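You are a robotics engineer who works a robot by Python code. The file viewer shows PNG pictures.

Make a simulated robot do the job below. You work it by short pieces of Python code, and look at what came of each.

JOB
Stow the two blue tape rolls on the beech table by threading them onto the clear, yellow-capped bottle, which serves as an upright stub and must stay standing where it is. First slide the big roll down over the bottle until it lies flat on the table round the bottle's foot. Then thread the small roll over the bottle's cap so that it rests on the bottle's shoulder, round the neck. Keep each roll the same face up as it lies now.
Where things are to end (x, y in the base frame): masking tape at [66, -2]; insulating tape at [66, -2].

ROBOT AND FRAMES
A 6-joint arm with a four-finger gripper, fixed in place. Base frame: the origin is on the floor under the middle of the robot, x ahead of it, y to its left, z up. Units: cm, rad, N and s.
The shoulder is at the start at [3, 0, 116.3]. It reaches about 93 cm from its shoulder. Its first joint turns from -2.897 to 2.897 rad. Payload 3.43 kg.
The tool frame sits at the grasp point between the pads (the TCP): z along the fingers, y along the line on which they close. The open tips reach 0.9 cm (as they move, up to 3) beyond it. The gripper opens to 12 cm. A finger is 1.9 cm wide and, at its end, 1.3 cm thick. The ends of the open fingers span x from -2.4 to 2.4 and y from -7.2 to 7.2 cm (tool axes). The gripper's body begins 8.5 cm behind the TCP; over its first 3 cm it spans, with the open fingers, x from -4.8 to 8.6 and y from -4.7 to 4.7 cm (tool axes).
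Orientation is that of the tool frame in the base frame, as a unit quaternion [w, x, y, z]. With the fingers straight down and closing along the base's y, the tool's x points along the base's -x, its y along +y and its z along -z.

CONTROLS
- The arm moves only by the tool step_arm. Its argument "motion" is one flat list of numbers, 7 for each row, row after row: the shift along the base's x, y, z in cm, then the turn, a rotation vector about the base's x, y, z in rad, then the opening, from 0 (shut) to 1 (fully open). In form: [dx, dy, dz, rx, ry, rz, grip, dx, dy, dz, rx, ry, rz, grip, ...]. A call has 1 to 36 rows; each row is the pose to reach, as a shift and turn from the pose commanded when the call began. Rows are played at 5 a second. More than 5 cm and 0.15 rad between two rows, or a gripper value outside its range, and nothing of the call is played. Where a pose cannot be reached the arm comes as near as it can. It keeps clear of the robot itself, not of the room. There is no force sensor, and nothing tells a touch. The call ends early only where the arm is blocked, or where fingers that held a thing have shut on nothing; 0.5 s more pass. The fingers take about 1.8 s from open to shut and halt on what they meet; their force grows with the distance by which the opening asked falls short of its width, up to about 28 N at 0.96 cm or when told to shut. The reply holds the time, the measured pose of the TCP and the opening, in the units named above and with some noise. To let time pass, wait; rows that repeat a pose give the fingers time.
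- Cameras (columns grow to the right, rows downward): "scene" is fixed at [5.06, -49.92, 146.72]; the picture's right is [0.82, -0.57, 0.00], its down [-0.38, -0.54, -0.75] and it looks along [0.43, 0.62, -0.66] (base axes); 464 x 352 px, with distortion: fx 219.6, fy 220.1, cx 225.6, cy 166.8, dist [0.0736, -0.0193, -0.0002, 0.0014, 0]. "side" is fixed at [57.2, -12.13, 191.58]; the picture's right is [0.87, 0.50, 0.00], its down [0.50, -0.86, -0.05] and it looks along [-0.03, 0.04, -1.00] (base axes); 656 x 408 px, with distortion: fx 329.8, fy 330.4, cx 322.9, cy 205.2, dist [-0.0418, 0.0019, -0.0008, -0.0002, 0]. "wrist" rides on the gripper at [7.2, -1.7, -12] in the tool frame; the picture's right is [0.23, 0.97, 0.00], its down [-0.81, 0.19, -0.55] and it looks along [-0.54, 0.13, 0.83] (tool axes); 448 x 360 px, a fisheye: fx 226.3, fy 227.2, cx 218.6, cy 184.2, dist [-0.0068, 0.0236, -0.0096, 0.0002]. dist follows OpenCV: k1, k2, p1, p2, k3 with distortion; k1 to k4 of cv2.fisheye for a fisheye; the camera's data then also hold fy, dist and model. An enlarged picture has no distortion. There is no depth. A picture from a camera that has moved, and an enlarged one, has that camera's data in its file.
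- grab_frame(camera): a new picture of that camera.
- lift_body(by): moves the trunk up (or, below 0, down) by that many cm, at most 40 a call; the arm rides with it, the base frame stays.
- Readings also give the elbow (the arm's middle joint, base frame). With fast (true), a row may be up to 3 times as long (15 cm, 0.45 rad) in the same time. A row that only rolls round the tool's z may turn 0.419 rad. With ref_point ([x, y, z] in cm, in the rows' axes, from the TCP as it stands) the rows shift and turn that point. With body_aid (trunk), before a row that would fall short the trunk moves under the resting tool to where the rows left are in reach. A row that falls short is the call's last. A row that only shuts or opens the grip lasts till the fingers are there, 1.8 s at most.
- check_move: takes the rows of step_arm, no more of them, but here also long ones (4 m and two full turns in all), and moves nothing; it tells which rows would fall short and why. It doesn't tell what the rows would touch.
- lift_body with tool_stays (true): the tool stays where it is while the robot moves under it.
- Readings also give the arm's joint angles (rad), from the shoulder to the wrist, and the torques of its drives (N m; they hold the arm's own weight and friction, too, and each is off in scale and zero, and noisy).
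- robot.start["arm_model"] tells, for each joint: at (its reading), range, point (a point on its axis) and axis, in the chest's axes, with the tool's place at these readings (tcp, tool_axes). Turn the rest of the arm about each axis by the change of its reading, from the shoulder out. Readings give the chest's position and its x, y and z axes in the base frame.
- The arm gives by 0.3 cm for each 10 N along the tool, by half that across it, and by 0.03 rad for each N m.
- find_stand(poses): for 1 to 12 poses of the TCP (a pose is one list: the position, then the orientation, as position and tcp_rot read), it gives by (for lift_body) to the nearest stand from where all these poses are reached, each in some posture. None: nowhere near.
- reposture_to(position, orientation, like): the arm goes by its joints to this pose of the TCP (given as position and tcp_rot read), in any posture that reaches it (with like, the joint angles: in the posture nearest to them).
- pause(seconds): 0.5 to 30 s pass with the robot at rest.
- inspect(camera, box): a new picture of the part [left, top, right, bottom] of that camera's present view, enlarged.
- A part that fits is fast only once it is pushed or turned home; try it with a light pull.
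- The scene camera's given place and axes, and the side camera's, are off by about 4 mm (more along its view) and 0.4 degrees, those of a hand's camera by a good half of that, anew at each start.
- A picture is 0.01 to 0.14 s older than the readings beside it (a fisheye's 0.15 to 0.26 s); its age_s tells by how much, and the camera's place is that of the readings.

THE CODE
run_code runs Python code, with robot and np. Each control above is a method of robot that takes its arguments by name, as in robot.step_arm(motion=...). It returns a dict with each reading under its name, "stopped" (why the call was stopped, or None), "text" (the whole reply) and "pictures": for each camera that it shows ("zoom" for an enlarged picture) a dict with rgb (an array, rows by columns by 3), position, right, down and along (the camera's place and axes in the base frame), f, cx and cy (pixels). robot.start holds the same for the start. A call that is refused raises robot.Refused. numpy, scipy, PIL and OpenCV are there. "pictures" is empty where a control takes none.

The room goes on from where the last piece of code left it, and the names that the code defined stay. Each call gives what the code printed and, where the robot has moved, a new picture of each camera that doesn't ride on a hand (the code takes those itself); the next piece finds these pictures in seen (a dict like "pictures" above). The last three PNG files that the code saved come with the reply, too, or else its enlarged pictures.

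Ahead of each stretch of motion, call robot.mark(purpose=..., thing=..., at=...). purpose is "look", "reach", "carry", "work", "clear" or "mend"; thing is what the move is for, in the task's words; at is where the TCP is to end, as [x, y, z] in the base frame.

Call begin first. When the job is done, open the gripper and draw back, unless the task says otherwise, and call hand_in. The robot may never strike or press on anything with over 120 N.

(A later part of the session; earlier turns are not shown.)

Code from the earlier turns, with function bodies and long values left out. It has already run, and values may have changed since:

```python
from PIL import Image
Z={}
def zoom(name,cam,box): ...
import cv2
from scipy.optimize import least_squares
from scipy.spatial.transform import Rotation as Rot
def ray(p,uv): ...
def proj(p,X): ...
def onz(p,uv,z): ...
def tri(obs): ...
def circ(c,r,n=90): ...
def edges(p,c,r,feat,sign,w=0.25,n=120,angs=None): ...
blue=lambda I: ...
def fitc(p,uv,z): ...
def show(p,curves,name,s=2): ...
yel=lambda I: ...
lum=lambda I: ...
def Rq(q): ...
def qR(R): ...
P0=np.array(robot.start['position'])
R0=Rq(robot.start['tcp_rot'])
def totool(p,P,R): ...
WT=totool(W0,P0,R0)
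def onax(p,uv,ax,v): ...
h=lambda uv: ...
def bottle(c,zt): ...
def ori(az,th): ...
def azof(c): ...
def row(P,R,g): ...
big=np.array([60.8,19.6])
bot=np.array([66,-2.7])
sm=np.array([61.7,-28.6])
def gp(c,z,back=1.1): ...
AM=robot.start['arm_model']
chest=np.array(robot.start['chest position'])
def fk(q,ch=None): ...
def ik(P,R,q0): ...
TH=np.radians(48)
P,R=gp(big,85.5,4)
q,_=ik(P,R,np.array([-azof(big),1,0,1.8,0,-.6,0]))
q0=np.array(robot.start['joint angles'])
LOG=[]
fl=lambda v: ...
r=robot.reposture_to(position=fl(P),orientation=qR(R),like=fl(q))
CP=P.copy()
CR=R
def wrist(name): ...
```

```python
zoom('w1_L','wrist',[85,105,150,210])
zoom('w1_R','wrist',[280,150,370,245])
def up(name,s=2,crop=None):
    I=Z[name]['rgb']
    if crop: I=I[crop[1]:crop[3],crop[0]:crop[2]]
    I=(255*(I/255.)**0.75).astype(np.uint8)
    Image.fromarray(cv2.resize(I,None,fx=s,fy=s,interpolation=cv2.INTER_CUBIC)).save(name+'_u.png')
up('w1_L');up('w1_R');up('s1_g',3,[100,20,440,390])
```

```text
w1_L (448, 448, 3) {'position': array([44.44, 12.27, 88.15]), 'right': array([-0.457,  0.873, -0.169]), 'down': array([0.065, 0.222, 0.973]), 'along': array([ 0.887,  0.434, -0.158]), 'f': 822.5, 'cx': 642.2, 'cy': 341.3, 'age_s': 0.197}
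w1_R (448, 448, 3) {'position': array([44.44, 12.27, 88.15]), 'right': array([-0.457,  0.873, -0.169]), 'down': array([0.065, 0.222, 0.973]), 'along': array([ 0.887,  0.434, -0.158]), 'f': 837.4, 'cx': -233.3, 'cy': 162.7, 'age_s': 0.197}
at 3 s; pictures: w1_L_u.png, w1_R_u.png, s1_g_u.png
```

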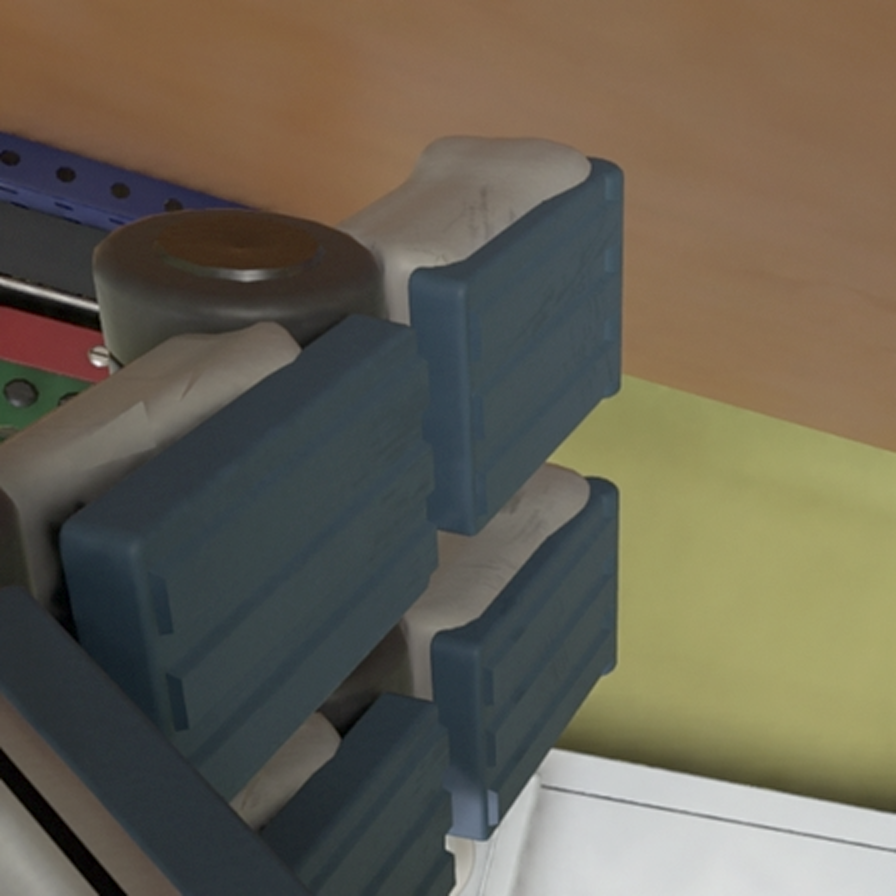

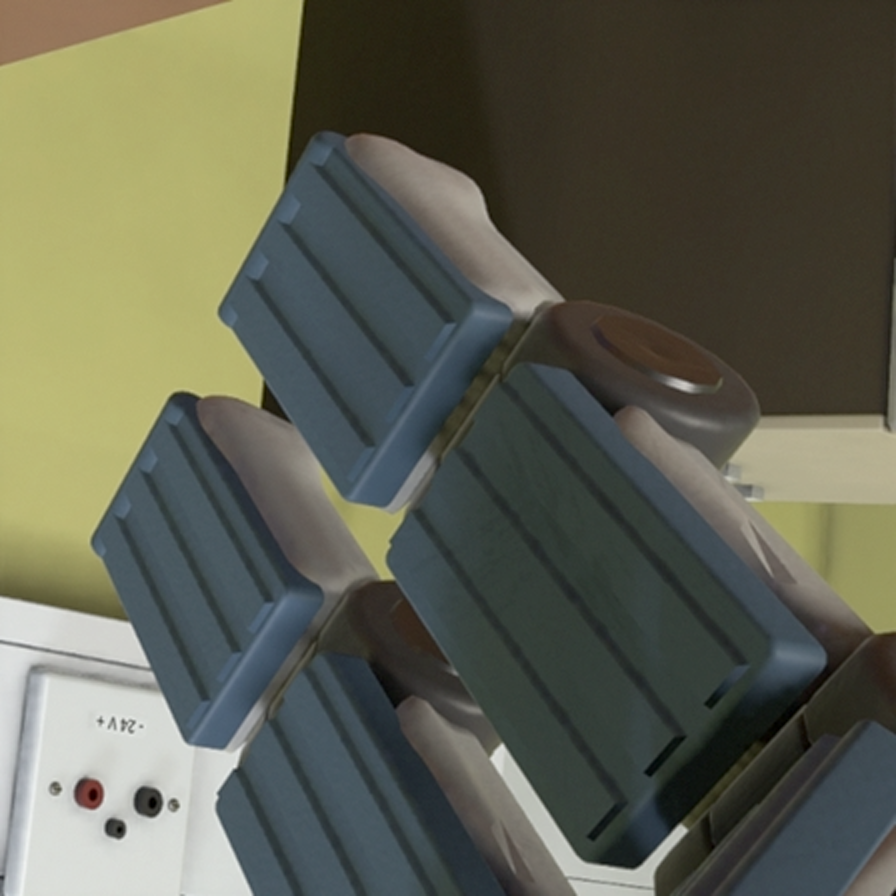

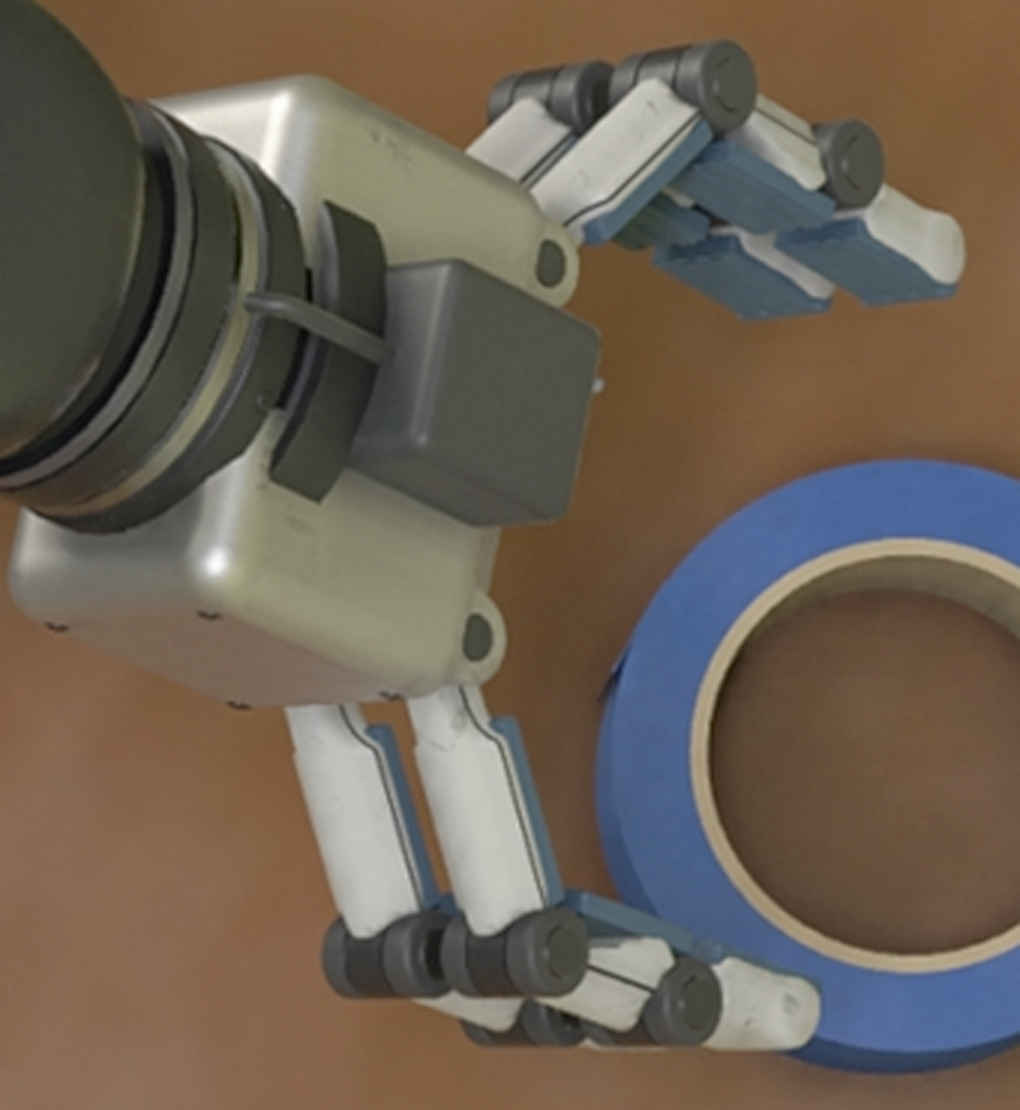

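```python
up('c1_g',3,[60,40,400,300]);up('c_grip',3,[100,80,340,340]);up('s_grip',3,[200,80,420,400])
```

```text
at 3 s; pictures: c1_g_u.png, c_grip_u.png, s_grip_u.png
```

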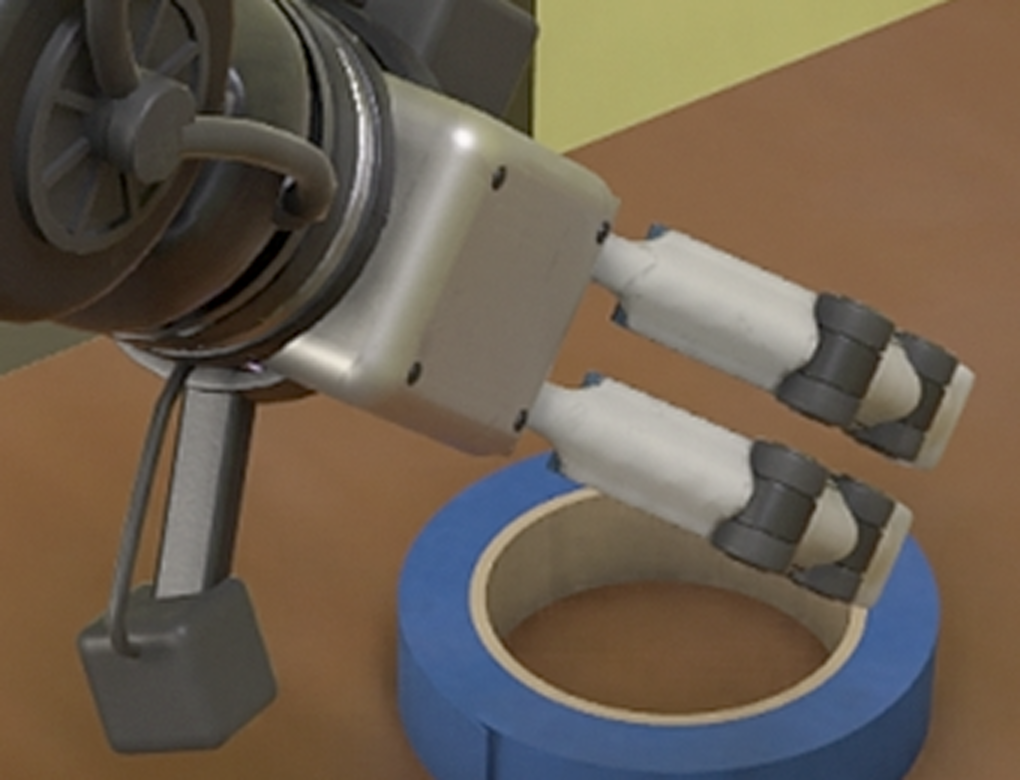

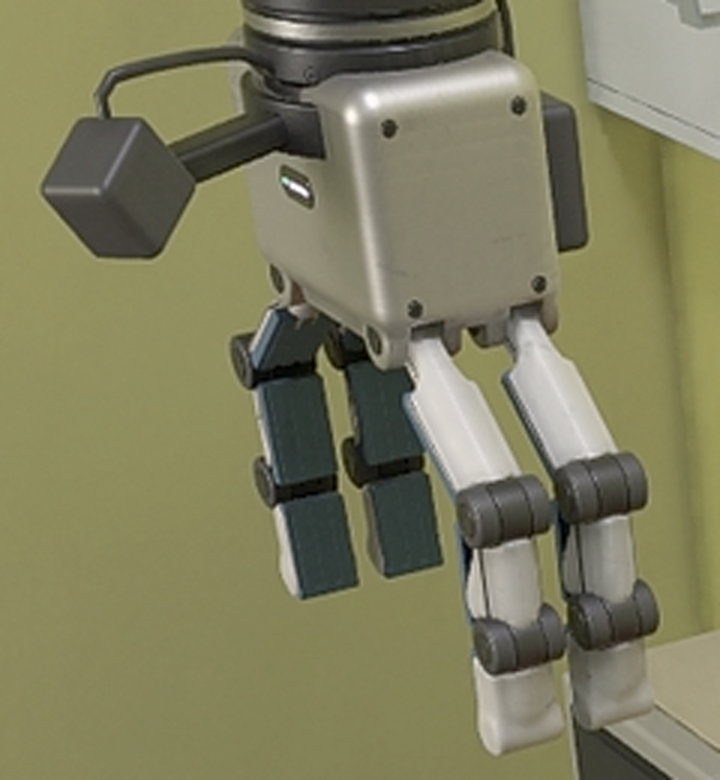

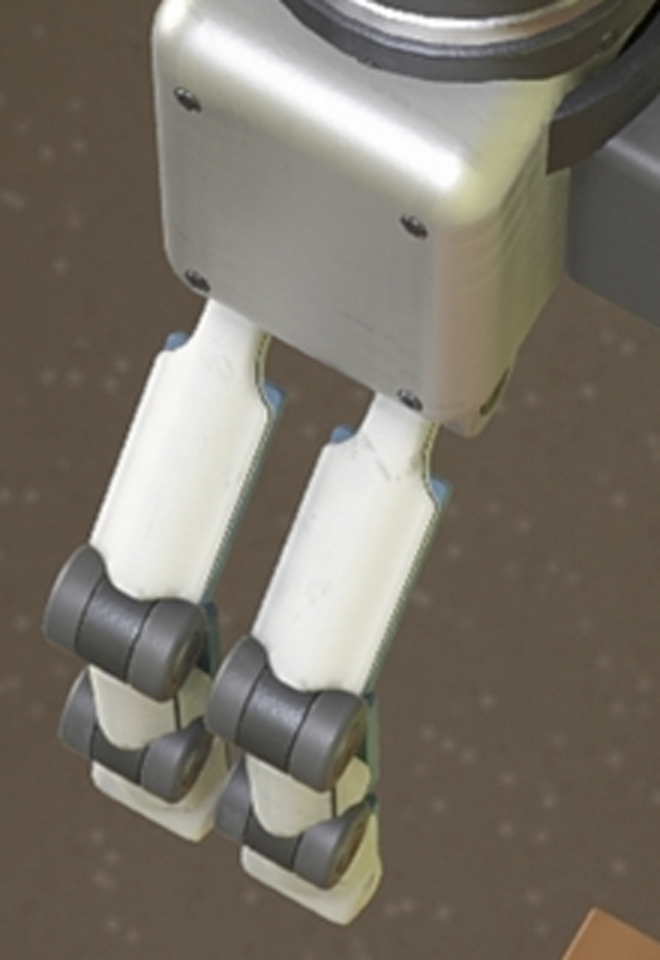

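```python
OBS=[]
def addobs(nm,cam,pi,s,crop,L):
    for f,sx,sy,u,v in L: OBS.append((nm,cam,pi,f,sx,sy,(np.array([u,v])+.5)/s-.5+crop))
addobs('w1_L','wrist',1,2,[0,0],[('pTo',1,-1,620,168),('pTi',1,-1,620,388),('pBo',1,-1,465,283),('pBi',1,-1,477,530),('pTi',-1,-1,616,487),('pTo',-1,-1,616,668),('pBi',-1,-1,478,642),('pBo',-1,-1,487,838),('k2',1,-1,238,243)])
addobs('w1_R','wrist',1,2,[0,0],[('pTo',1,1,320,135),('pTi',1,1,220,315),('pBo',1,1,475,305),('pBi',1,1,348,497),('pTi',-1,1,175,396),('pTo',-1,1,92,545),('pBi',-1,1,290,585),('pBo',-1,1,190,742),('k2',1,1,660,350)])
addobs('w1','wrist',1,2,[0,0],[('piv',1,-1,247,530),('piv',1,1,689,576),('k1',1,-1,105,329),('k1',1,1,764,456)])
addobs('s1_g','side',1,3,[100,20],[('piv',-1,1,550,263),('piv',-1,-1,478,637),('k1',-1,1,733,84),('k2',-1,1,861,161),('k1',-1,-1,566,951),('k2',-1,-1,697,1000),('sA',1,-1,56,626),('sA',-1,-1,208,613),('sB',1,-1,238,705),('sB',-1,-1,391,695),('pTo',1,1,747,320),('pTi',-1,1,868,305)])
addobs('c1_g','scene',1,3,[60,40],[('sA',-1,-1,499,178),('sB',-1,-1,603,232),('sA',1,-1,414,373),('sB',1,-1,520,420)])
addobs('c_grip','scene',0,3,[100,80],[('sA',1,-1,390,127),('sA',-1,-1,518,105),('sB',1,-1,415,309),('sB',-1,-1,539,284),('piv',1,-1,374,340),('piv',1,1,277,279),('k1',1,1,239,362),('k2',1,1,263,482),('k1',1,-1,467,520),('k2',1,-1,485,648),('pTo',1,1,303,597),('pTi',1,1,358,585),('pTi',-1,1,388,577),('pTo',-1,1,442,565)])
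addobs('s_grip','side',0,3,[200,80],[('sA',1,-1,187,98),('sA',-1,-1,413,224),('sB',1,-1,196,279),('sB',-1,-1,409,399),('piv',-1,-1,495,392),('k1',-1,-1,347,750),('k2',-1,-1,350,852)])
FE={'sA':[1.75,4.5,-14.5],'sB':[1.75,4.5,-10.2],'piv':[2.7,3.6,-9],'k1':[2.6,7,-5],'k2':[2.6,7,-2],'pTo':[2.35,6,.9],'pTi':[.5,6,.9],'pBo':[2.35,6,-2],'pBi':[.5,6,-2]}
POSES=[(P0,R0),(np.array(r['position']),Rq(r['tcp_rot']))]
CIR=[]
def addc(nm,cam,pi,obj,rad,uv,z,rr,feat,sign,w=.25,angs=None):
    p=Z[nm];c=onz(p,uv,z)[0] if len(uv)==2 else np.array(uv)
    for it in range(2):
        e=edges(p,c,rr,feat,sign,w=w,n=40,angs=angs);x,res,n=fitc(p,e,z);c=np.array([x[0],x[1],z]);rr=x[2]
    print(nm,rad,x,res,n);CIR.append((nm,cam,pi,obj,rad,e))
addc('s_big','side',0,'big','rb',[334.5,205],77.6,4.05,blue,1)
addc('c_big','scene',0,'big','rb',[233,156],77.6,4.05,blue,1)
addc('w_big','wrist',0,'big','rb',[230,245],77.6,4.05,blue,1)
addc('w1_big','wrist',1,'big','rb',[200,326],77.6,4.0,blue,1,w=.6)
addc('s_small','side',0,'sm','rs',[323.5,205.5],76.8,2.03,blue,1)
addc('c_small','scene',0,'sm','rs',[249,171],76.8,2.03,blue,1)
G=lambda I:I[...,1]
addc('s_bot','side',0,'cap','rc',[346.5,198],90,1.7,G,-1)
addc('c_bot','scene',0,'cap','rc',[261,63],90,1.7,G,-1)
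def axes(p):
    M=np.stack([p['right'],p['down'],p['along']],1);return Rot.from_matrix(M)
WP=np.mean([totool(Z[n],*POSES[i])['position'] for n,i in[('w_big',0),('w1',1)]],0);WR=axes(WT);print(WP)
def camfix(p,cam,V,pose=None):
    q=dict(p);e=V[cam]
    if cam=='wrist':
        pos=pose[0]+pose[1].apply(WP+e[:3]);A=pose[1]*WR*Rot.from_rotvec(e[3:])
    else:
        A0=axes(p);pos=p['position']+A0.apply(e[:3]);A=A0*Rot.from_rotvec(e[3:])
    M=A.as_matrix();q.update(position=pos,right=M[:,0],down=M[:,1],along=M[:,2]);return q
def cres(p,e,c,rr,n=np.array([0,0,1.])):
    d=ray(p,e);X=p['position']+d*(((c-p['position'])@n)/(d@n))[:,None]
    u=X-c;u/=np.linalg.norm(u,axis=1,keepdims=True);t=np.cross(n,u)
    a=proj(p,c+rr*u);b=proj(p,c+rr*u+.01*t)-a;b/=np.linalg.norm(b,axis=1,keepdims=True)
    return (e-a)[:,0]*b[:,1]-(e-a)[:,1]*b[:,0]
V={'side':np.zeros(6),'scene':np.zeros(6),'wrist':np.zeros(6),'big':np.array([60.8,19.6,77.6]),'sm':np.array([61.7,-28.6,76.9]),'cap':np.array([66,-2.7,90.]),'rb':np.array([4.06]),'rs':np.array([2.02]),'rc':np.array([1.71])}
V.update({k:np.array(v,float) for k,v in FE.items()})
def posei(V,i): e=V['p%d'%i];return POSES[i][0]+e[:3],Rot.from_rotvec(e[3:])*POSES[i][1]
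EXTRA=[]
def resid(V):
    o=[V['side']/[.4,.4,.8,.007,.007,.007],V['scene']/[.4,.4,.8,.007,.007,.007],V['wrist']/[.25,.25,.4,.005,.005,.005]]
    PS=[posei(V,i) for i in range(len(POSES))]
    for i in range(len(POSES)): o.append(V['p%d'%i]/[.05,.05,.05,.002,.002,.002])
    C={}
    def cam(nm,c,pi):
        if nm not in C: C[nm]=camfix(Z[nm],c,V,PS[pi])
        return C[nm]
    o.append(np.array([(V['big'][2]-V['sm'][2]-.58)/.04,(V['pTo'][1]-6)/.1]))
    for nm,c,pi,f,sx,sy,uv in OBS:
        X=PS[pi][0]+PS[pi][1].apply(V[f]*[sx,sy,1]);o.append((proj(cam(nm,c,pi),X)[0]-uv)/(2 if nm in('w1_L','w1_R') else 1))
    for nm,c,pi,obj,rad,e in CIR: o.append(cres(cam(nm,c,pi),e,V[obj],V[rad][0])/(2 if obj=='cap' else 1.))
    for fn in EXTRA: o.append(fn(V,PS,cam))
    return np.concatenate(o)
def solve():
    global V
    for i in range(len(POSES)): V.setdefault('p%d'%i,np.zeros(6))
    ks=list(V);ix=np.cumsum([0]+[len(V[k]) for k in ks])
    un=lambda x:{k:x[ix[i]:ix[i+1]] for i,k in enumerate(ks)}
    s=least_squares(lambda x:resid(un(x)),np.concatenate([V[k] for k in ks]),loss='soft_l1',x_scale='jac',max_nfev=25)
    V=un(s.x);sd=un(np.sqrt(np.diag(np.linalg.pinv(s.jac.T@s.jac))))
    print('rms',np.sqrt(np.mean(s.fun**2)),np.sort(abs(s.fun))[-6:])
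    for k in ks: print(k,V[k],sd[k])
solve()
```

```text
s_big rb [60.688 19.689  4.059] 0.004726274597318003 40
c_big rb [61.067 19.478  4.095] 0.014060319102391361 40
w_big rb [59.947 20.568  4.016] 0.00326211512521013 40
w1_big rb [58.806 19.584  3.702] 0.0013626135823758823 40
s_small rs [ 61.553 -28.42    2.019] 0.0048898665183745305 40
c_small rs [ 61.782 -28.925   2.034] 0.005316907191331932 40
s_bot rc [65.774 -2.666  1.78 ] 0.030346844063135037 40
c_bot rc [66.159 -2.967  1.724] 0.013533173213471361 39
[  7.176  -1.667 -12.093]
rms 0.40666561735716705 [1.021 1.062 1.077 1.268 1.319 4.948]
side [-0.013 -0.061 -0.381  0.001 -0.     0.002] [0.173 0.23  0.31  0.002 0.002 0.002]
scene [-0.235 -0.215  0.297 -0.006 -0.005  0.001] [0.21  0.239 0.34  0.002 0.002 0.002]
wrist [-0.077 -0.206  0.102 -0.002 -0.004 -0.002] [0.04  0.033 0.162 0.002 0.002 0.001]
big [60.634 20.159 76.764] [0.143 0.078 0.335]
sm [ 61.405 -28.447  76.16 ] [0.197 0.234 0.342]
cap [65.745 -2.468 89.373] [0.167 0.126 0.277]
rb [4.096] [0.02]
rs [2.034] [0.011]
rc [1.766] [0.016]
sA [  1.741   4.279 -14.197] [0.021 0.047 0.155]
sB [  1.75    4.292 -10.004] [0.022 0.042 0.162]
piv [ 2.478  3.089 -9.065] [0.037 0.028 0.165]
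k1 [ 2.464  7.324 -5.748] [0.034 0.042 0.17 ]
k2 [ 2.468  7.251 -2.359] [0.03  0.041 0.177]
pTo [2.327 5.998 0.634] [0.023 0.036 0.184]
pTi [0.468 6.004 0.649] [0.019 0.036 0.184]
pBo [ 2.315  6.129 -1.924] [0.021 0.037 0.178]
pBi [ 0.472  6.141 -1.89 ] [0.018 0.038 0.178]
p0 [-0.045  0.014 -0.02   0.001  0.     0.001] [0.073 0.05  0.055 0.002 0.002 0.002]
p1 [ 0.047 -0.053  0.247  0.    -0.003 -0.001] [0.076 0.071 0.197 0.001 0.002 0.002]
at 3 s; pictures: none, as the robot has not moved
```

```python
CIR[:]=[c for c in CIR if c[3]!='cap']
def far(p,c,half=1.5,n=40):
    a0=np.arctan2(c[1]-p['position'][1],c[0]-p['position'][0]);return a0+np.linspace(-half,half,n)
addc('s_bot','side',0,'cap','rc',[65.855,-2.583,90],90,1.72,G,-1,w=.15,angs=far(Z['s_bot'],bot))
addc('c_bot','scene',0,'cap','rc',[66.159,-2.97,90],90,1.72,G,-1,w=.15,angs=far(Z['c_bot'],bot))
import inspect as _i
PSIG=np.array([.12,.12,.12,.003,.003,.003])
def resid(V):
    o=[V['side']/[.4,.4,.8,.007,.007,.007],V['scene']/[.4,.4,.8,.007,.007,.007],V['wrist']/[.25,.25,.4,.005,.005,.005]]
    PS=[posei(V,i) for i in range(len(POSES))]
    for i in range(len(POSES)): o.append(V['p%d'%i]/PSIG)
    C={}
    def cam(nm,c,pi):
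        if nm not in C: C[nm]=camfix(Z[nm],c,V,PS[pi])
        return C[nm]
    o.append(np.array([(V['big'][2]-V['sm'][2]-.6)/.04,(V['pTo'][1]-6)/.1,(V['pTo'][2]-.82)/.06]))
    for nm,c,pi,f,sx,sy,uv in OBS:
        X=PS[pi][0]+PS[pi][1].apply(V[f]*[sx,sy,1]);o.append((proj(cam(nm,c,pi),X)[0]-uv)/(2 if nm in('w1_L','w1_R') else 1))
    for nm,c,pi,obj,rad,e in CIR: o.append(cres(cam(nm,c,pi),e,V[obj],V[rad][0]))
    for fn in EXTRA: o.append(fn(V,PS,cam))
    return np.concatenate(o)
def solve(pr=None):
    global V
    for i in range(len(POSES)): V.setdefault('p%d'%i,np.zeros(6))
    ks=list(V);ix=np.cumsum([0]+[len(V[k]) for k in ks])
    un=lambda x:{k:x[ix[i]:ix[i+1]] for i,k in enumerate(ks)}
    s=least_squares(lambda x:resid(un(x)),np.concatenate([V[k] for k in ks]),loss='soft_l1',f_scale=2.5,x_scale='jac',max_nfev=15)
    V=un(s.x);sd=un(np.sqrt(np.diag(np.linalg.pinv(s.jac.T@s.jac))))
    print('rms',np.sqrt(np.mean(s.fun**2)),np.sort(abs(s.fun))[-6:])
    for k in (pr or ks): print(k,V[k],sd[k])
solve()
P1,R1=posei(V,1);az=azof(big)
print('roll top rel TCP (fwd,left,up)',Rot.from_euler('z',-az).apply(V['big']-P1))
print('tool rot err',(R1*CR.inv()).as_rotvec())
for s in(1,-1): print('low pad corner',Rot.from_euler('z',-az).apply(R1.apply([2.4,6*s,.9])))
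c=camfix(Z['c1_g'],'scene',V);c0=camfix(Z['c_grip'],'scene',V)
ct=totool(c,P1,R1)
for y in(-1.5,-3.2): print('cube low',R1.apply(onax(ct,np.array([[115,752],[220,747]])/3+[60,40],1,y)))
```

```text
s_bot rc [65.84  -2.598  1.723] 0.00557635528187761 40
c_bot rc [66.178 -2.96   1.705] 0.012610817542605957 40
rms 0.2540910201113283 [0.822 0.846 0.884 0.903 0.915 1.18 ]
side [ 0.061  0.008 -0.41   0.001 -0.001  0.001] [0.191 0.192 0.346 0.002 0.002 0.002]
scene [-0.207 -0.227  0.163 -0.008 -0.005  0.002] [0.207 0.174 0.34  0.001 0.002 0.002]
wrist [-0.057 -0.221  0.218 -0.    -0.003 -0.002] [0.038 0.029 0.081 0.002 0.002 0.001]
big [60.735 20.207 76.344] [0.114 0.1   0.137]
sm [ 61.549 -28.579  75.732] [0.163 0.199 0.143]
cap [65.954 -2.413 88.936] [0.126 0.126 0.113]
rb [4.112] [0.015]
rs [2.043] [0.009]
rc [1.739] [0.015]
sA [  1.746   4.287 -14.089] [0.02  0.042 0.088]
sB [ 1.755  4.301 -9.881] [0.021 0.039 0.082]
piv [ 2.485  3.101 -8.933] [0.035 0.024 0.078]
k1 [ 2.477  7.344 -5.611] [0.032 0.037 0.077]
k2 [ 2.485  7.274 -2.209] [0.027 0.035 0.075]
pTo [2.338 6.027 0.821] [0.021 0.031 0.057]
pTi [0.469 6.034 0.836] [0.018 0.032 0.07 ]
pBo [ 2.325  6.159 -1.75 ] [0.02  0.033 0.069]
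pBi [ 0.474  6.17  -1.717] [0.018 0.033 0.069]
p0 [-0.014  0.037 -0.037  0.002  0.     0.001] [0.093 0.092 0.099 0.002 0.002 0.002]
p1 [ 0.015 -0.063  0.016  0.    -0.001 -0.   ] [0.097 0.092 0.102 0.002 0.002 0.002]
roll top rel TCP (fwd,left,up) [ 4.14   0.652 -9.032]
tool rot err [ 0.004  0.    -0.001]
low pad corner [-0.929  6.009 -2.365]
low pad corner [-0.941 -5.991 -2.408]
cube low [[-15.017  -6.681   1.702]
 [-12.3    -5.753  -0.126]]
cube low [[-16.388  -8.95    3.916]
 [-13.772  -8.056   2.156]]
at 3 s; pictures: none, as the robot has not moved
```

```python
def play(rows,check=False):
    global CP,CR,LAST
    m=[]
    for P,R,g in rows: m+=row(P,R,g)
    if check: print(robot.check_move(motion=fl(m))['text']);return
    r=robot.step_arm(motion=fl(m));CP=np.array(rows[-1][0],float);CR=rows[-1][1];LOG.append((CP.copy(),CR,r));LAST=r
    print(r['stopped'],'t',r['t'],'cmd',CP,'pos',r['position'],'rot err',(Rq(r['tcp_rot'])*CR.inv()).as_rotvec(),'open',r['opening'],'q',r['joint angles'],'tau',r['joint torques'],'chest',r['chest position'])
    return r
def ease(n): s=np.arange(1,n+1)/n;return s*s*(3-2*s)
def bez(pts,s):
    pts=[np.array(p,float) for p in pts]
    while len(pts)>1: pts=[a+(b-a)*s for a,b in zip(pts,pts[1:])]
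    return pts[0]
def slerp(A,B,s): return Rot.from_rotvec((B*A.inv()).as_rotvec()*s)*A
def newpose(r=None):
    r=r or LAST;POSES.append((np.array(r['position']),Rq(r['tcp_rot'])));V['p%d'%(len(POSES)-1)]=np.zeros(6);return len(POSES)-1
fw=np.array([np.cos(az),np.sin(az),0])
G1=CP+(V['big']-P1)+0.85*fw+[0,0,0.68];print(G1)
play([(bez([CP,G1+[0,0,5.5]-1.5*fw,G1+[0,0,3]-.5*fw,G1],s),CR,1) for s in ease(10)])
i2=newpose()
wrist('w2');zoom('s2_g','side',[330,110,410,175]);zoom('c2_g','scene',[208,130,262,173])
up('s2_g');up('c2_g')
```

```text
[61.528 20.536 77.148]
None t 5.3 cmd [61.528 20.536 77.148] pos [61.52, 20.52, 77.05] rot err [ 0.003  0.002 -0.003] open 11.95 q [-0.342, 1.215, 0.0, 1.758, 0.019, -0.667, 0.0] tau [-0.85, -25.96, -2.1, -3.54, 0.17, -1.75, 0.07] chest [-0.06, -0.08, 116.24]
s2_g (412, 656, 3) {'position': array([ 57.2 , -12.13, 191.58]), 'right': array([0.866, 0.5  , 0.   ]), 'down': array([ 0.499, -0.865, -0.05 ]), 'along': array([-0.025,  0.043, -0.999]), 'f': 2074.8, 'cx': 29.9, 'cy': 601.0, 'age_s': 0.103}
c2_g (354, 464, 3) {'position': array([  5.06, -49.92, 146.72]), 'right': array([ 0.821, -0.571,  0.   ]), 'down': array([-0.376, -0.54 , -0.753]), 'along': array([ 0.43 ,  0.618, -0.658]), 'f': 1816.3, 'cx': 154.7, 'cy': 303.1, 'age_s': 0.064}
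at 5 s; pictures: scene, side, c2_g.png, s2_g_u.png, c2_g_u.png
```

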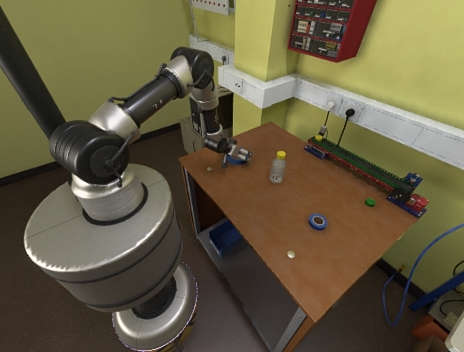

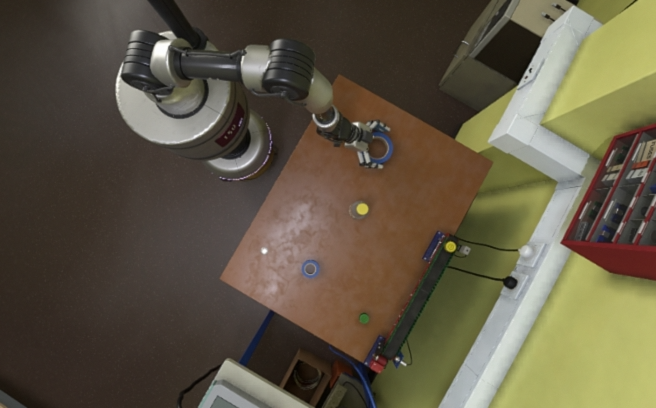

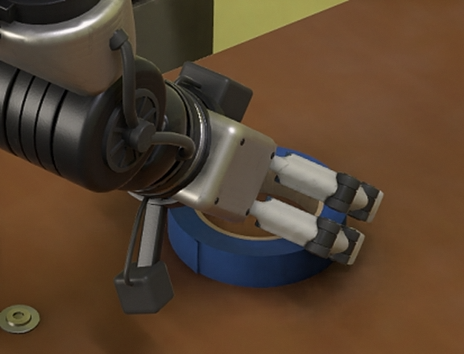

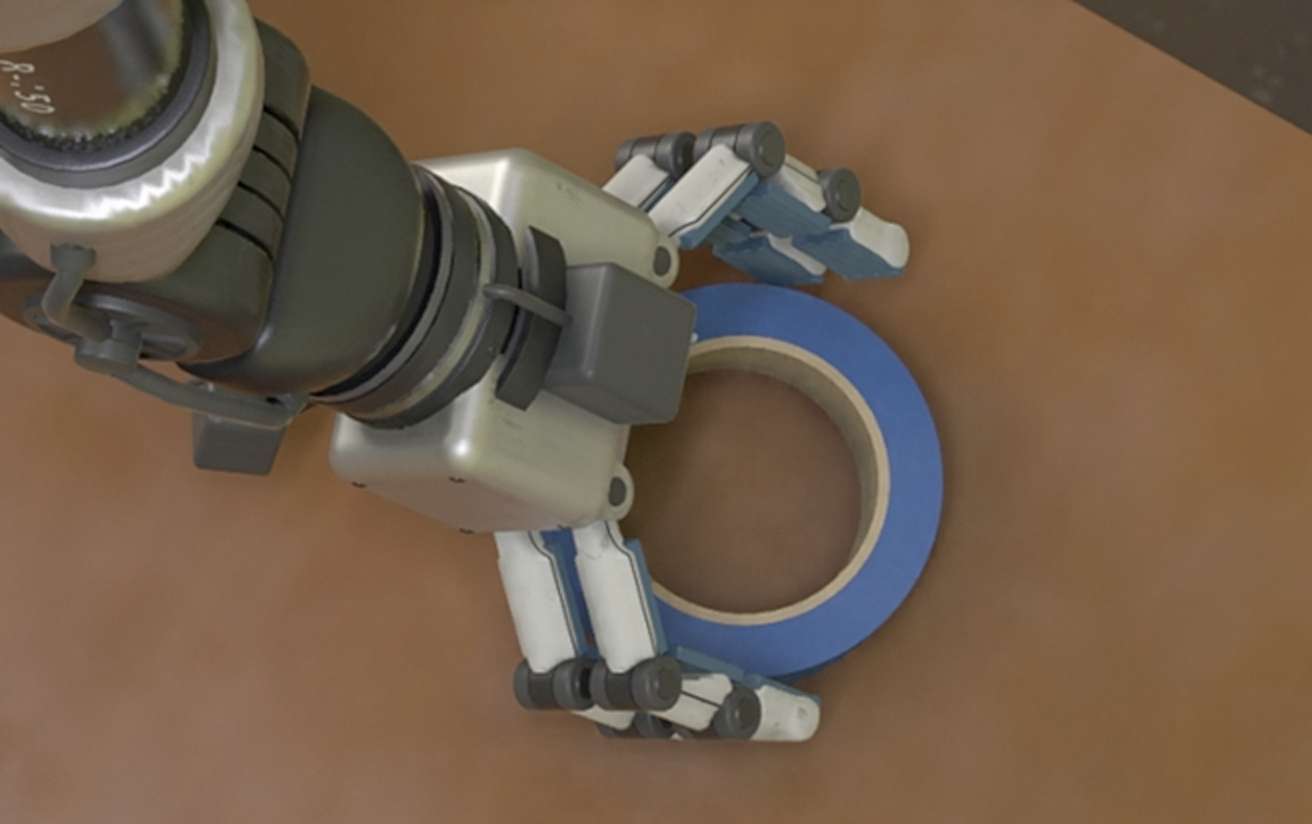

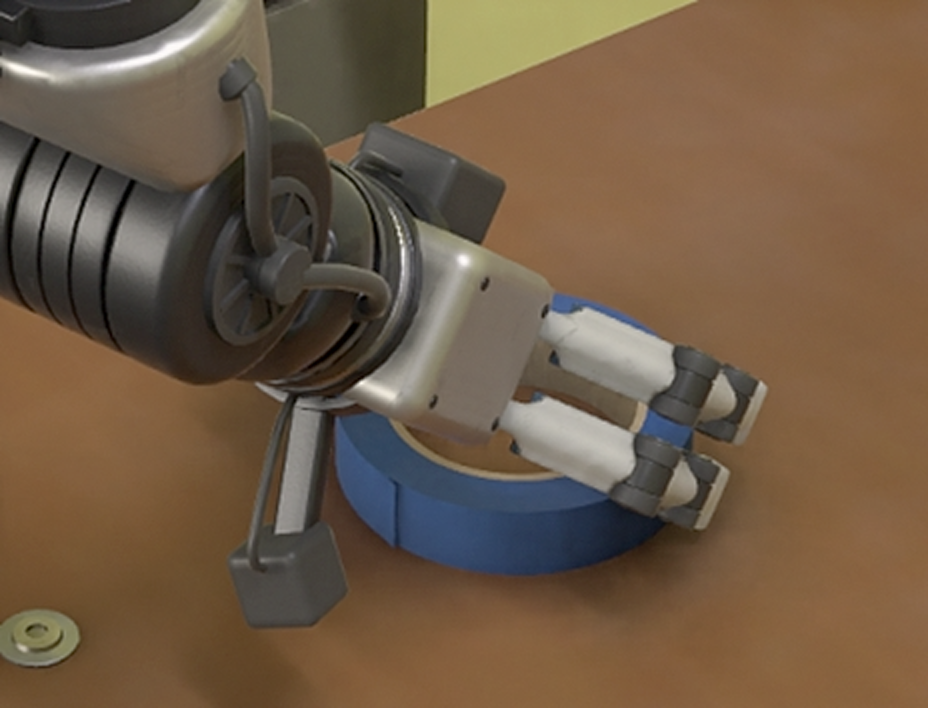

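```python
addobs('s2_g','side',i2,2,[0,0],[('piv',-1,1,662,262),('piv',-1,-1,617,492),('k1',-1,1,769,148),('k2',-1,1,846,194),('k1',-1,-1,668,683),('k2',-1,-1,745,713),('sA',1,-1,359,484),('sA',-1,-1,457,479),('sB',1,-1,467,531),('sB',-1,-1,564,527)])
addobs('c2_g','scene',i2,2,[0,0],[('sA',-1,-1,485,284),('sB',-1,-1,546,311),('sA',1,-1,434,401),('sB',1,-1,495,424)])
solve(['big','sm','cap','p2','rb'])
P2,R2=posei(V,i2);print(Rot.from_euler('z',-az).apply(V['big']-P2))
s2=totool(camfix(Z['s2_g'],'side',V),P2,R2);c2=totool(camfix(Z['c2_g'],'scene',V),P2,R2)
print('box',onax(s2,[[697,305],[675,420],[612,265]],0,-4.8))
print('pin',[onax(s2,[695,338],0,x)[0] for x in(-4,-2,0,2)])
print(tri([(s2,[347.3,168.8]),(totool(camfix(Z['c_grip'],'scene',V),*posei(V,0)),[201,185])]))
print('box',onax(s2,h([[697,305],[675,420],[612,265]]),0,-4.8));print('pin',[onax(s2,h([695,338]),0,x)[0] for x in(-4,-2,0,2)])
wrist('w2')
```

```text
rms 0.25866606389126273 [0.847 0.883 0.9   0.926 0.938 1.151]
big [60.739 20.219 76.388] [0.09  0.079 0.107]
sm [ 61.523 -28.528  75.775] [0.136 0.166 0.113]
cap [65.935 -2.39  88.972] [0.102 0.104 0.093]
p2 [-0.009 -0.024 -0.046  0.     0.001  0.001] [0.08  0.077 0.089 0.003 0.003 0.002]
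rb [4.109] [0.013]
[-0.82  -0.014 -0.616]
box [[-4.8    2.93  24.225]
 [-4.8   -4.4   24.143]
 [-4.8    2.674 14.604]]
pin [array([-4.   ,  1.288, 25.945]), array([-2.   ,  2.138, 29.119]), array([ 0.   ,  2.987, 32.294]), array([ 2.   ,  3.836, 35.469])]
(array([ 0.477,  3.239, -6.287]), [np.float64(1.8483875142845179), np.float64(1.8483875142845358)])
box [[ -4.8     1.473  -9.826]
 [ -4.8    -1.552  -9.817]
 [ -4.8     1.395 -13.195]]
pin [array([-4.   ,  0.993, -8.781]), array([-2.   ,  1.834, -6.575]), array([ 0.   ,  2.675, -4.37 ]), array([ 2.   ,  3.516, -2.164])]
at 5 s; pictures: w2.png
```

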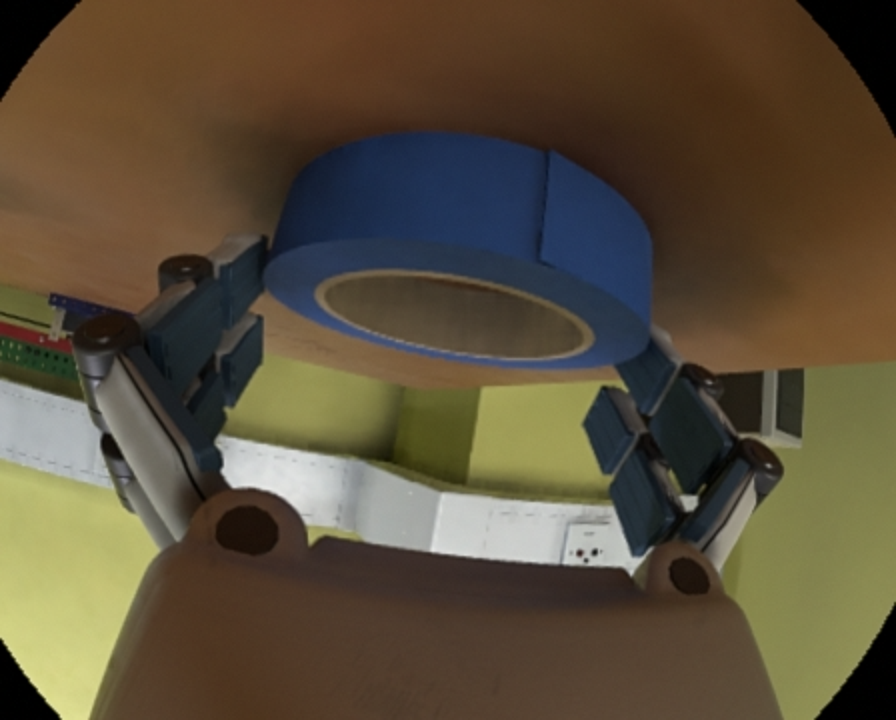

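```python
GB=0.83
play([(CP,CR,GB)])
i3=newpose()
zoom('s3_g','side',[330,110,410,175]);zoom('w3_big','wrist',[150,100,310,200]);wrist('w3')
```

```text
None t 6.1 cmd [61.528 20.536 77.148] pos [61.43, 20.61, 77.05] rot err [ 0.003  0.002 -0.003] open 11.13 q [-0.342, 1.213, 0.0, 1.758, 0.019, -0.667, 0.0] tau [-0.77, -25.04, -1.89, -2.69, 0.14, -1.66, 0.18] chest [-0.07, -0.08, 116.24]
s3_g (412, 656, 3) {'position': array([ 57.2 , -12.13, 191.58]), 'right': array([0.866, 0.5  , 0.   ]), 'down': array([ 0.499, -0.865, -0.05 ]), 'along': array([-0.025,  0.043, -0.999]), 'f': 2074.8, 'cx': 29.9, 'cy': 601.0, 'age_s': 0.099}
w3_big (448, 448, 3) {'position': array([49.09, 14.53, 79.81]), 'right': array([-0.456,  0.874, -0.168]), 'down': array([0.065, 0.221, 0.973]), 'along': array([ 0.888,  0.432, -0.157]), 'f': 575.4, 'cx': 188.8, 'cy': 321.4, 'age_s': 0.188}
at 6 s; pictures: scene, side, s3_g.png, w3_big.png, w3.png
```

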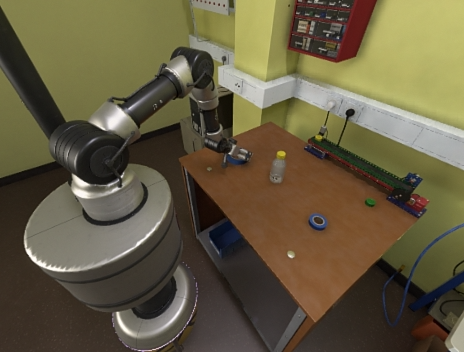

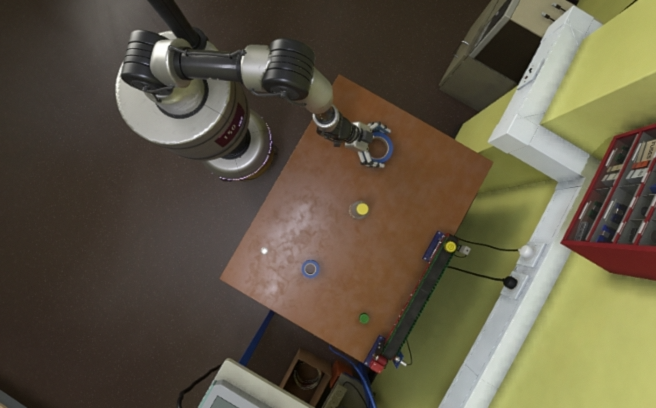

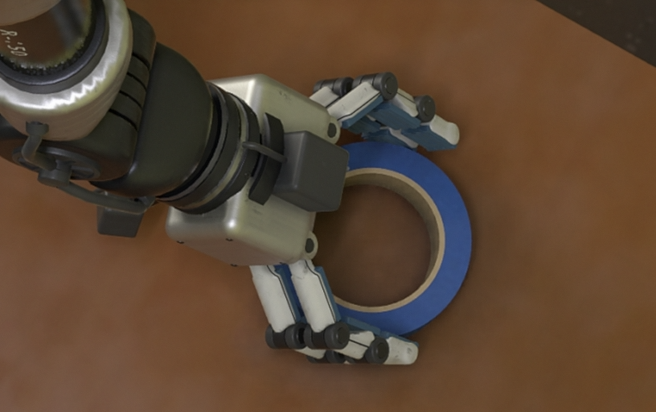

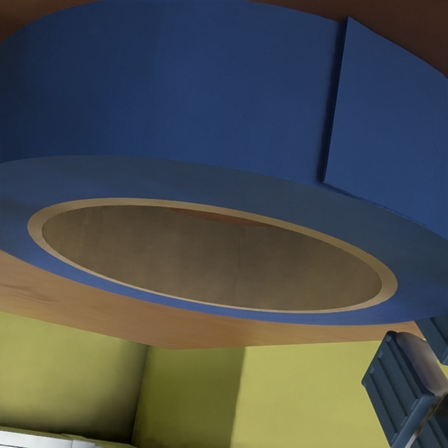

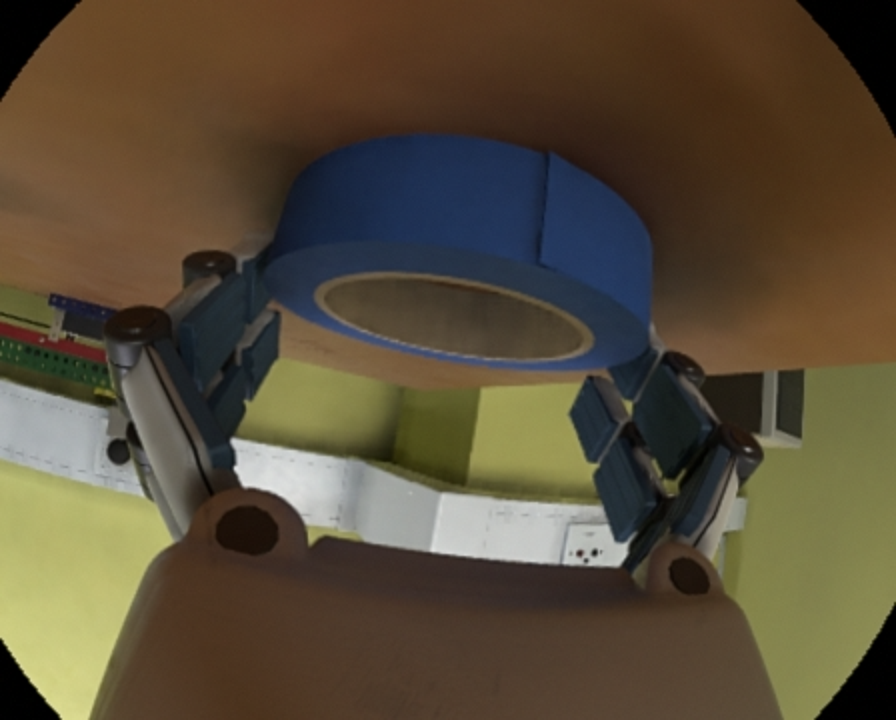

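```python
capc=V['cap'].copy();azb=azof(capc);fb=np.array([np.cos(azb),np.sin(azb),0]);RB=ori(azb,TH)
T=np.array([capc[0],capc[1],94.0])+0.82*fb
rows=[(bez([CP,CP+[0,0,17],CP+[.5,-2,22],T+[0,2,3],T],s),slerp(CR,RB,np.clip((s-.15)/.8,0,1)**1.5),GB) for s in ease(24)]
for P,R,g in rows: print(P,round(np.hypot(*(P-capc)[:2]),1))
play(rows,True)
print(max(np.linalg.norm(a[0]-b[0]) for a,b in zip(rows,rows[1:])))
robot.mark(purpose='carry',thing='big roll (masking tape)',at=fl([T[0],T[1],77.1]))
play(rows)
i4=newpose()
zoom('s4_g','side',[320,175,400,240]);zoom('c4_g','scene',[245,120,310,172]);wrist('w4')
```

```text
[61.528 20.536 77.491] 23.3
[61.529 20.531 78.459] 23.3
[61.534 20.509 79.939] 23.3
[61.55  20.447 81.798] 23.3
[61.584 20.309 83.895] 23.1
[61.65  20.044 86.09 ] 22.8
[61.761 19.596 88.256] 22.4
[61.932 18.908 90.283] 21.7
[62.173 17.93  92.085] 20.7
[62.492 16.632 93.601] 19.3
[62.887 15.016 94.797] 17.7
[63.349 13.112 95.664] 15.7
[63.86  10.989 96.215] 13.5
[64.394  8.743 96.479] 11.2
[64.923  6.489 96.502] 8.9
[65.415  4.349 96.335] 6.8
[65.845  2.433 96.035] 4.8
[66.192  0.826 95.655] 3.2
[66.447 -0.427 95.246] 2.0
[66.613 -1.323 94.851] 1.3
[66.705 -1.899 94.504] 0.9
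[66.744 -2.224 94.234] 0.8
[66.754 -2.377 94.061] 0.8
[66.755 -2.42  94.   ] 0.8
every row is in reach
2.324059011607818
None t 11.3 cmd [66.755 -2.42  94.   ] pos [66.73, -2.36, 93.98] rot err [ 0.003 -0.001 -0.004] open 11.06 q [0.038, 0.798, 0.0, 1.895, -0.007, -0.391, 0.009] tau [-1.02, -24.13, -2.07, -5.68, 0.16, -2.01, 0.2] chest [-0.04, -0.09, 116.24]
s4_g (412, 656, 3) {'position': array([ 57.2 , -12.13, 191.58]), 'right': array([0.866, 0.5  , 0.   ]), 'down': array([ 0.499, -0.865, -0.05 ]), 'along': array([-0.025,  0.043, -0.999]), 'f': 2086.1, 'cx': 92.6, 'cy': 190.9, 'age_s': 0.091}
c4_g (354, 464, 3) {'position': array([  5.06, -49.92, 146.72]), 'right': array([ 0.821, -0.571,  0.   ]), 'down': array([-0.376, -0.54 , -0.753]), 'along': array([ 0.43 ,  0.618, -0.658]), 'f': 1504.5, 'cx': -120.0, 'cy': 318.7, 'age_s': 0.119}
at 11 s; pictures: scene, side, s4_g.png, c4_g.png, w4.png
```

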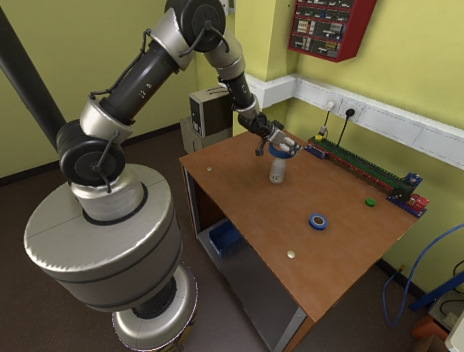

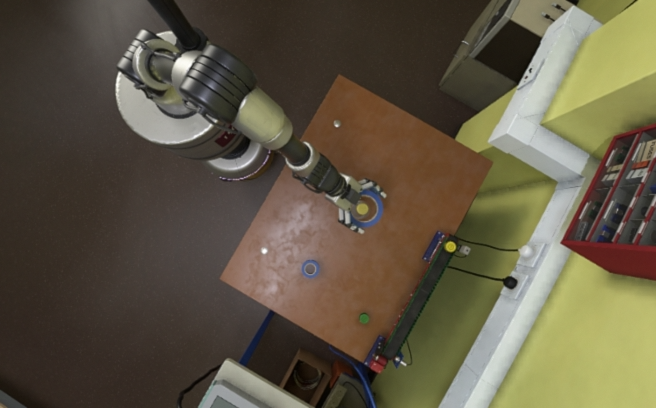

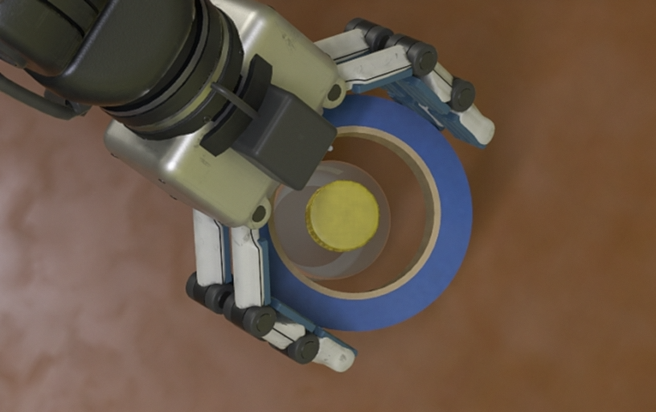

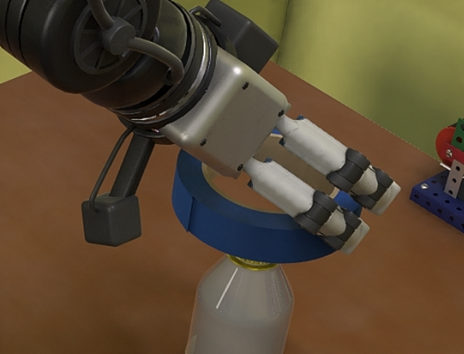

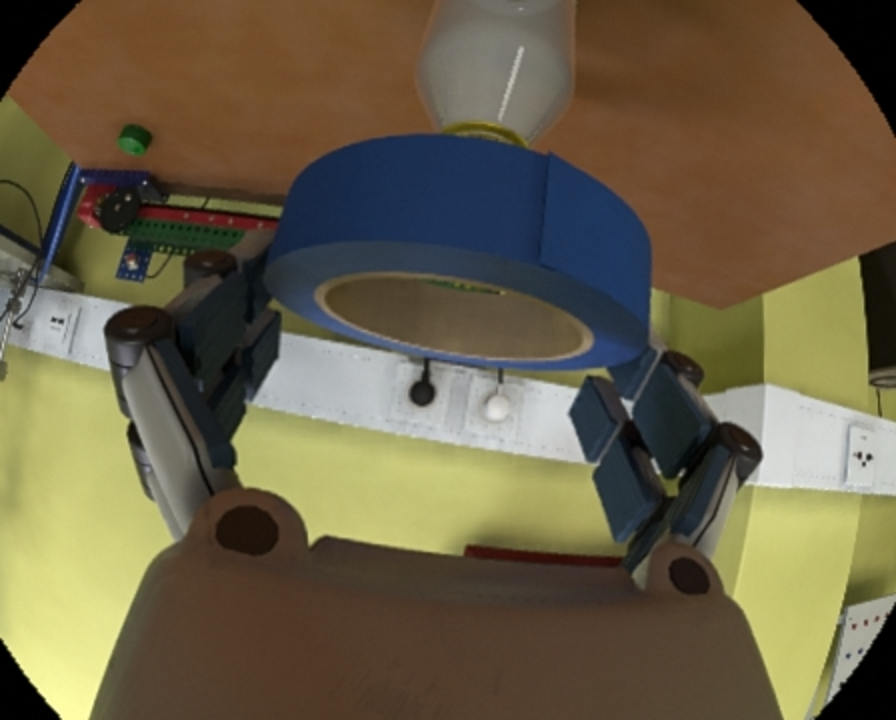

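```python
p=camfix(Z['s4_g'],'side',V);zt=93.98-0.6
e=edges(p,np.array([capc[0],capc[1],zt]),4.11,blue,1,w=.4,angs=np.linspace(-1.9,1.9,40))
print(fitc(p,e,zt),capc)
```

```text
(array([65.882, -2.473,  4.109]), np.float64(0.0036969904693160416), 40) [65.935 -2.39  88.972]
at 11 s; pictures: none, as the robot has not moved
```

```python
T2=np.array([CP[0]+.04,CP[1]+.07,77.1]);S0=CP.copy()
play([(np.r_[S0[:2]+(T2-S0)[:2]*min(1,4*s),S0[2]+(T2[2]-S0[2])*s],RB,GB) for s in ease(18)])
i5=newpose()
zoom('s5_g','side',[320,175,400,240]);zoom('c5_g','scene',[240,143,305,195]);wrist('w5')
```

```text
None t 15.1 cmd [66.795 -2.35  77.1  ] pos [66.82, -2.42, 77.18] rot err [ 0.003 -0.001 -0.004] open 11.06 q [0.038, 1.229, 0.0, 1.689, -0.002, -0.614, 0.005] tau [-0.91, -26.18, -1.79, -3.75, 0.16, -1.82, 0.1] chest [-0.06, -0.08, 116.24]
s5_g (412, 656, 3) {'position': array([ 57.2 , -12.13, 191.58]), 'right': array([0.866, 0.5  , 0.   ]), 'down': array([ 0.499, -0.865, -0.05 ]), 'along': array([-0.025,  0.043, -0.999]), 'f': 2086.1, 'cx': 92.6, 'cy': 190.9, 'age_s': 0.122}
c5_g (354, 464, 3) {'position': array([  5.06, -49.92, 146.72]), 'right': array([ 0.821, -0.571,  0.   ]), 'down': array([-0.376, -0.54 , -0.753]), 'along': array([ 0.43 ,  0.618, -0.658]), 'f': 1502.2, 'cx': -85.7, 'cy': 162.1, 'age_s': 0.083}
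at 15 s; pictures: scene, side, s5_g.png, c5_g.png, w5.png
```

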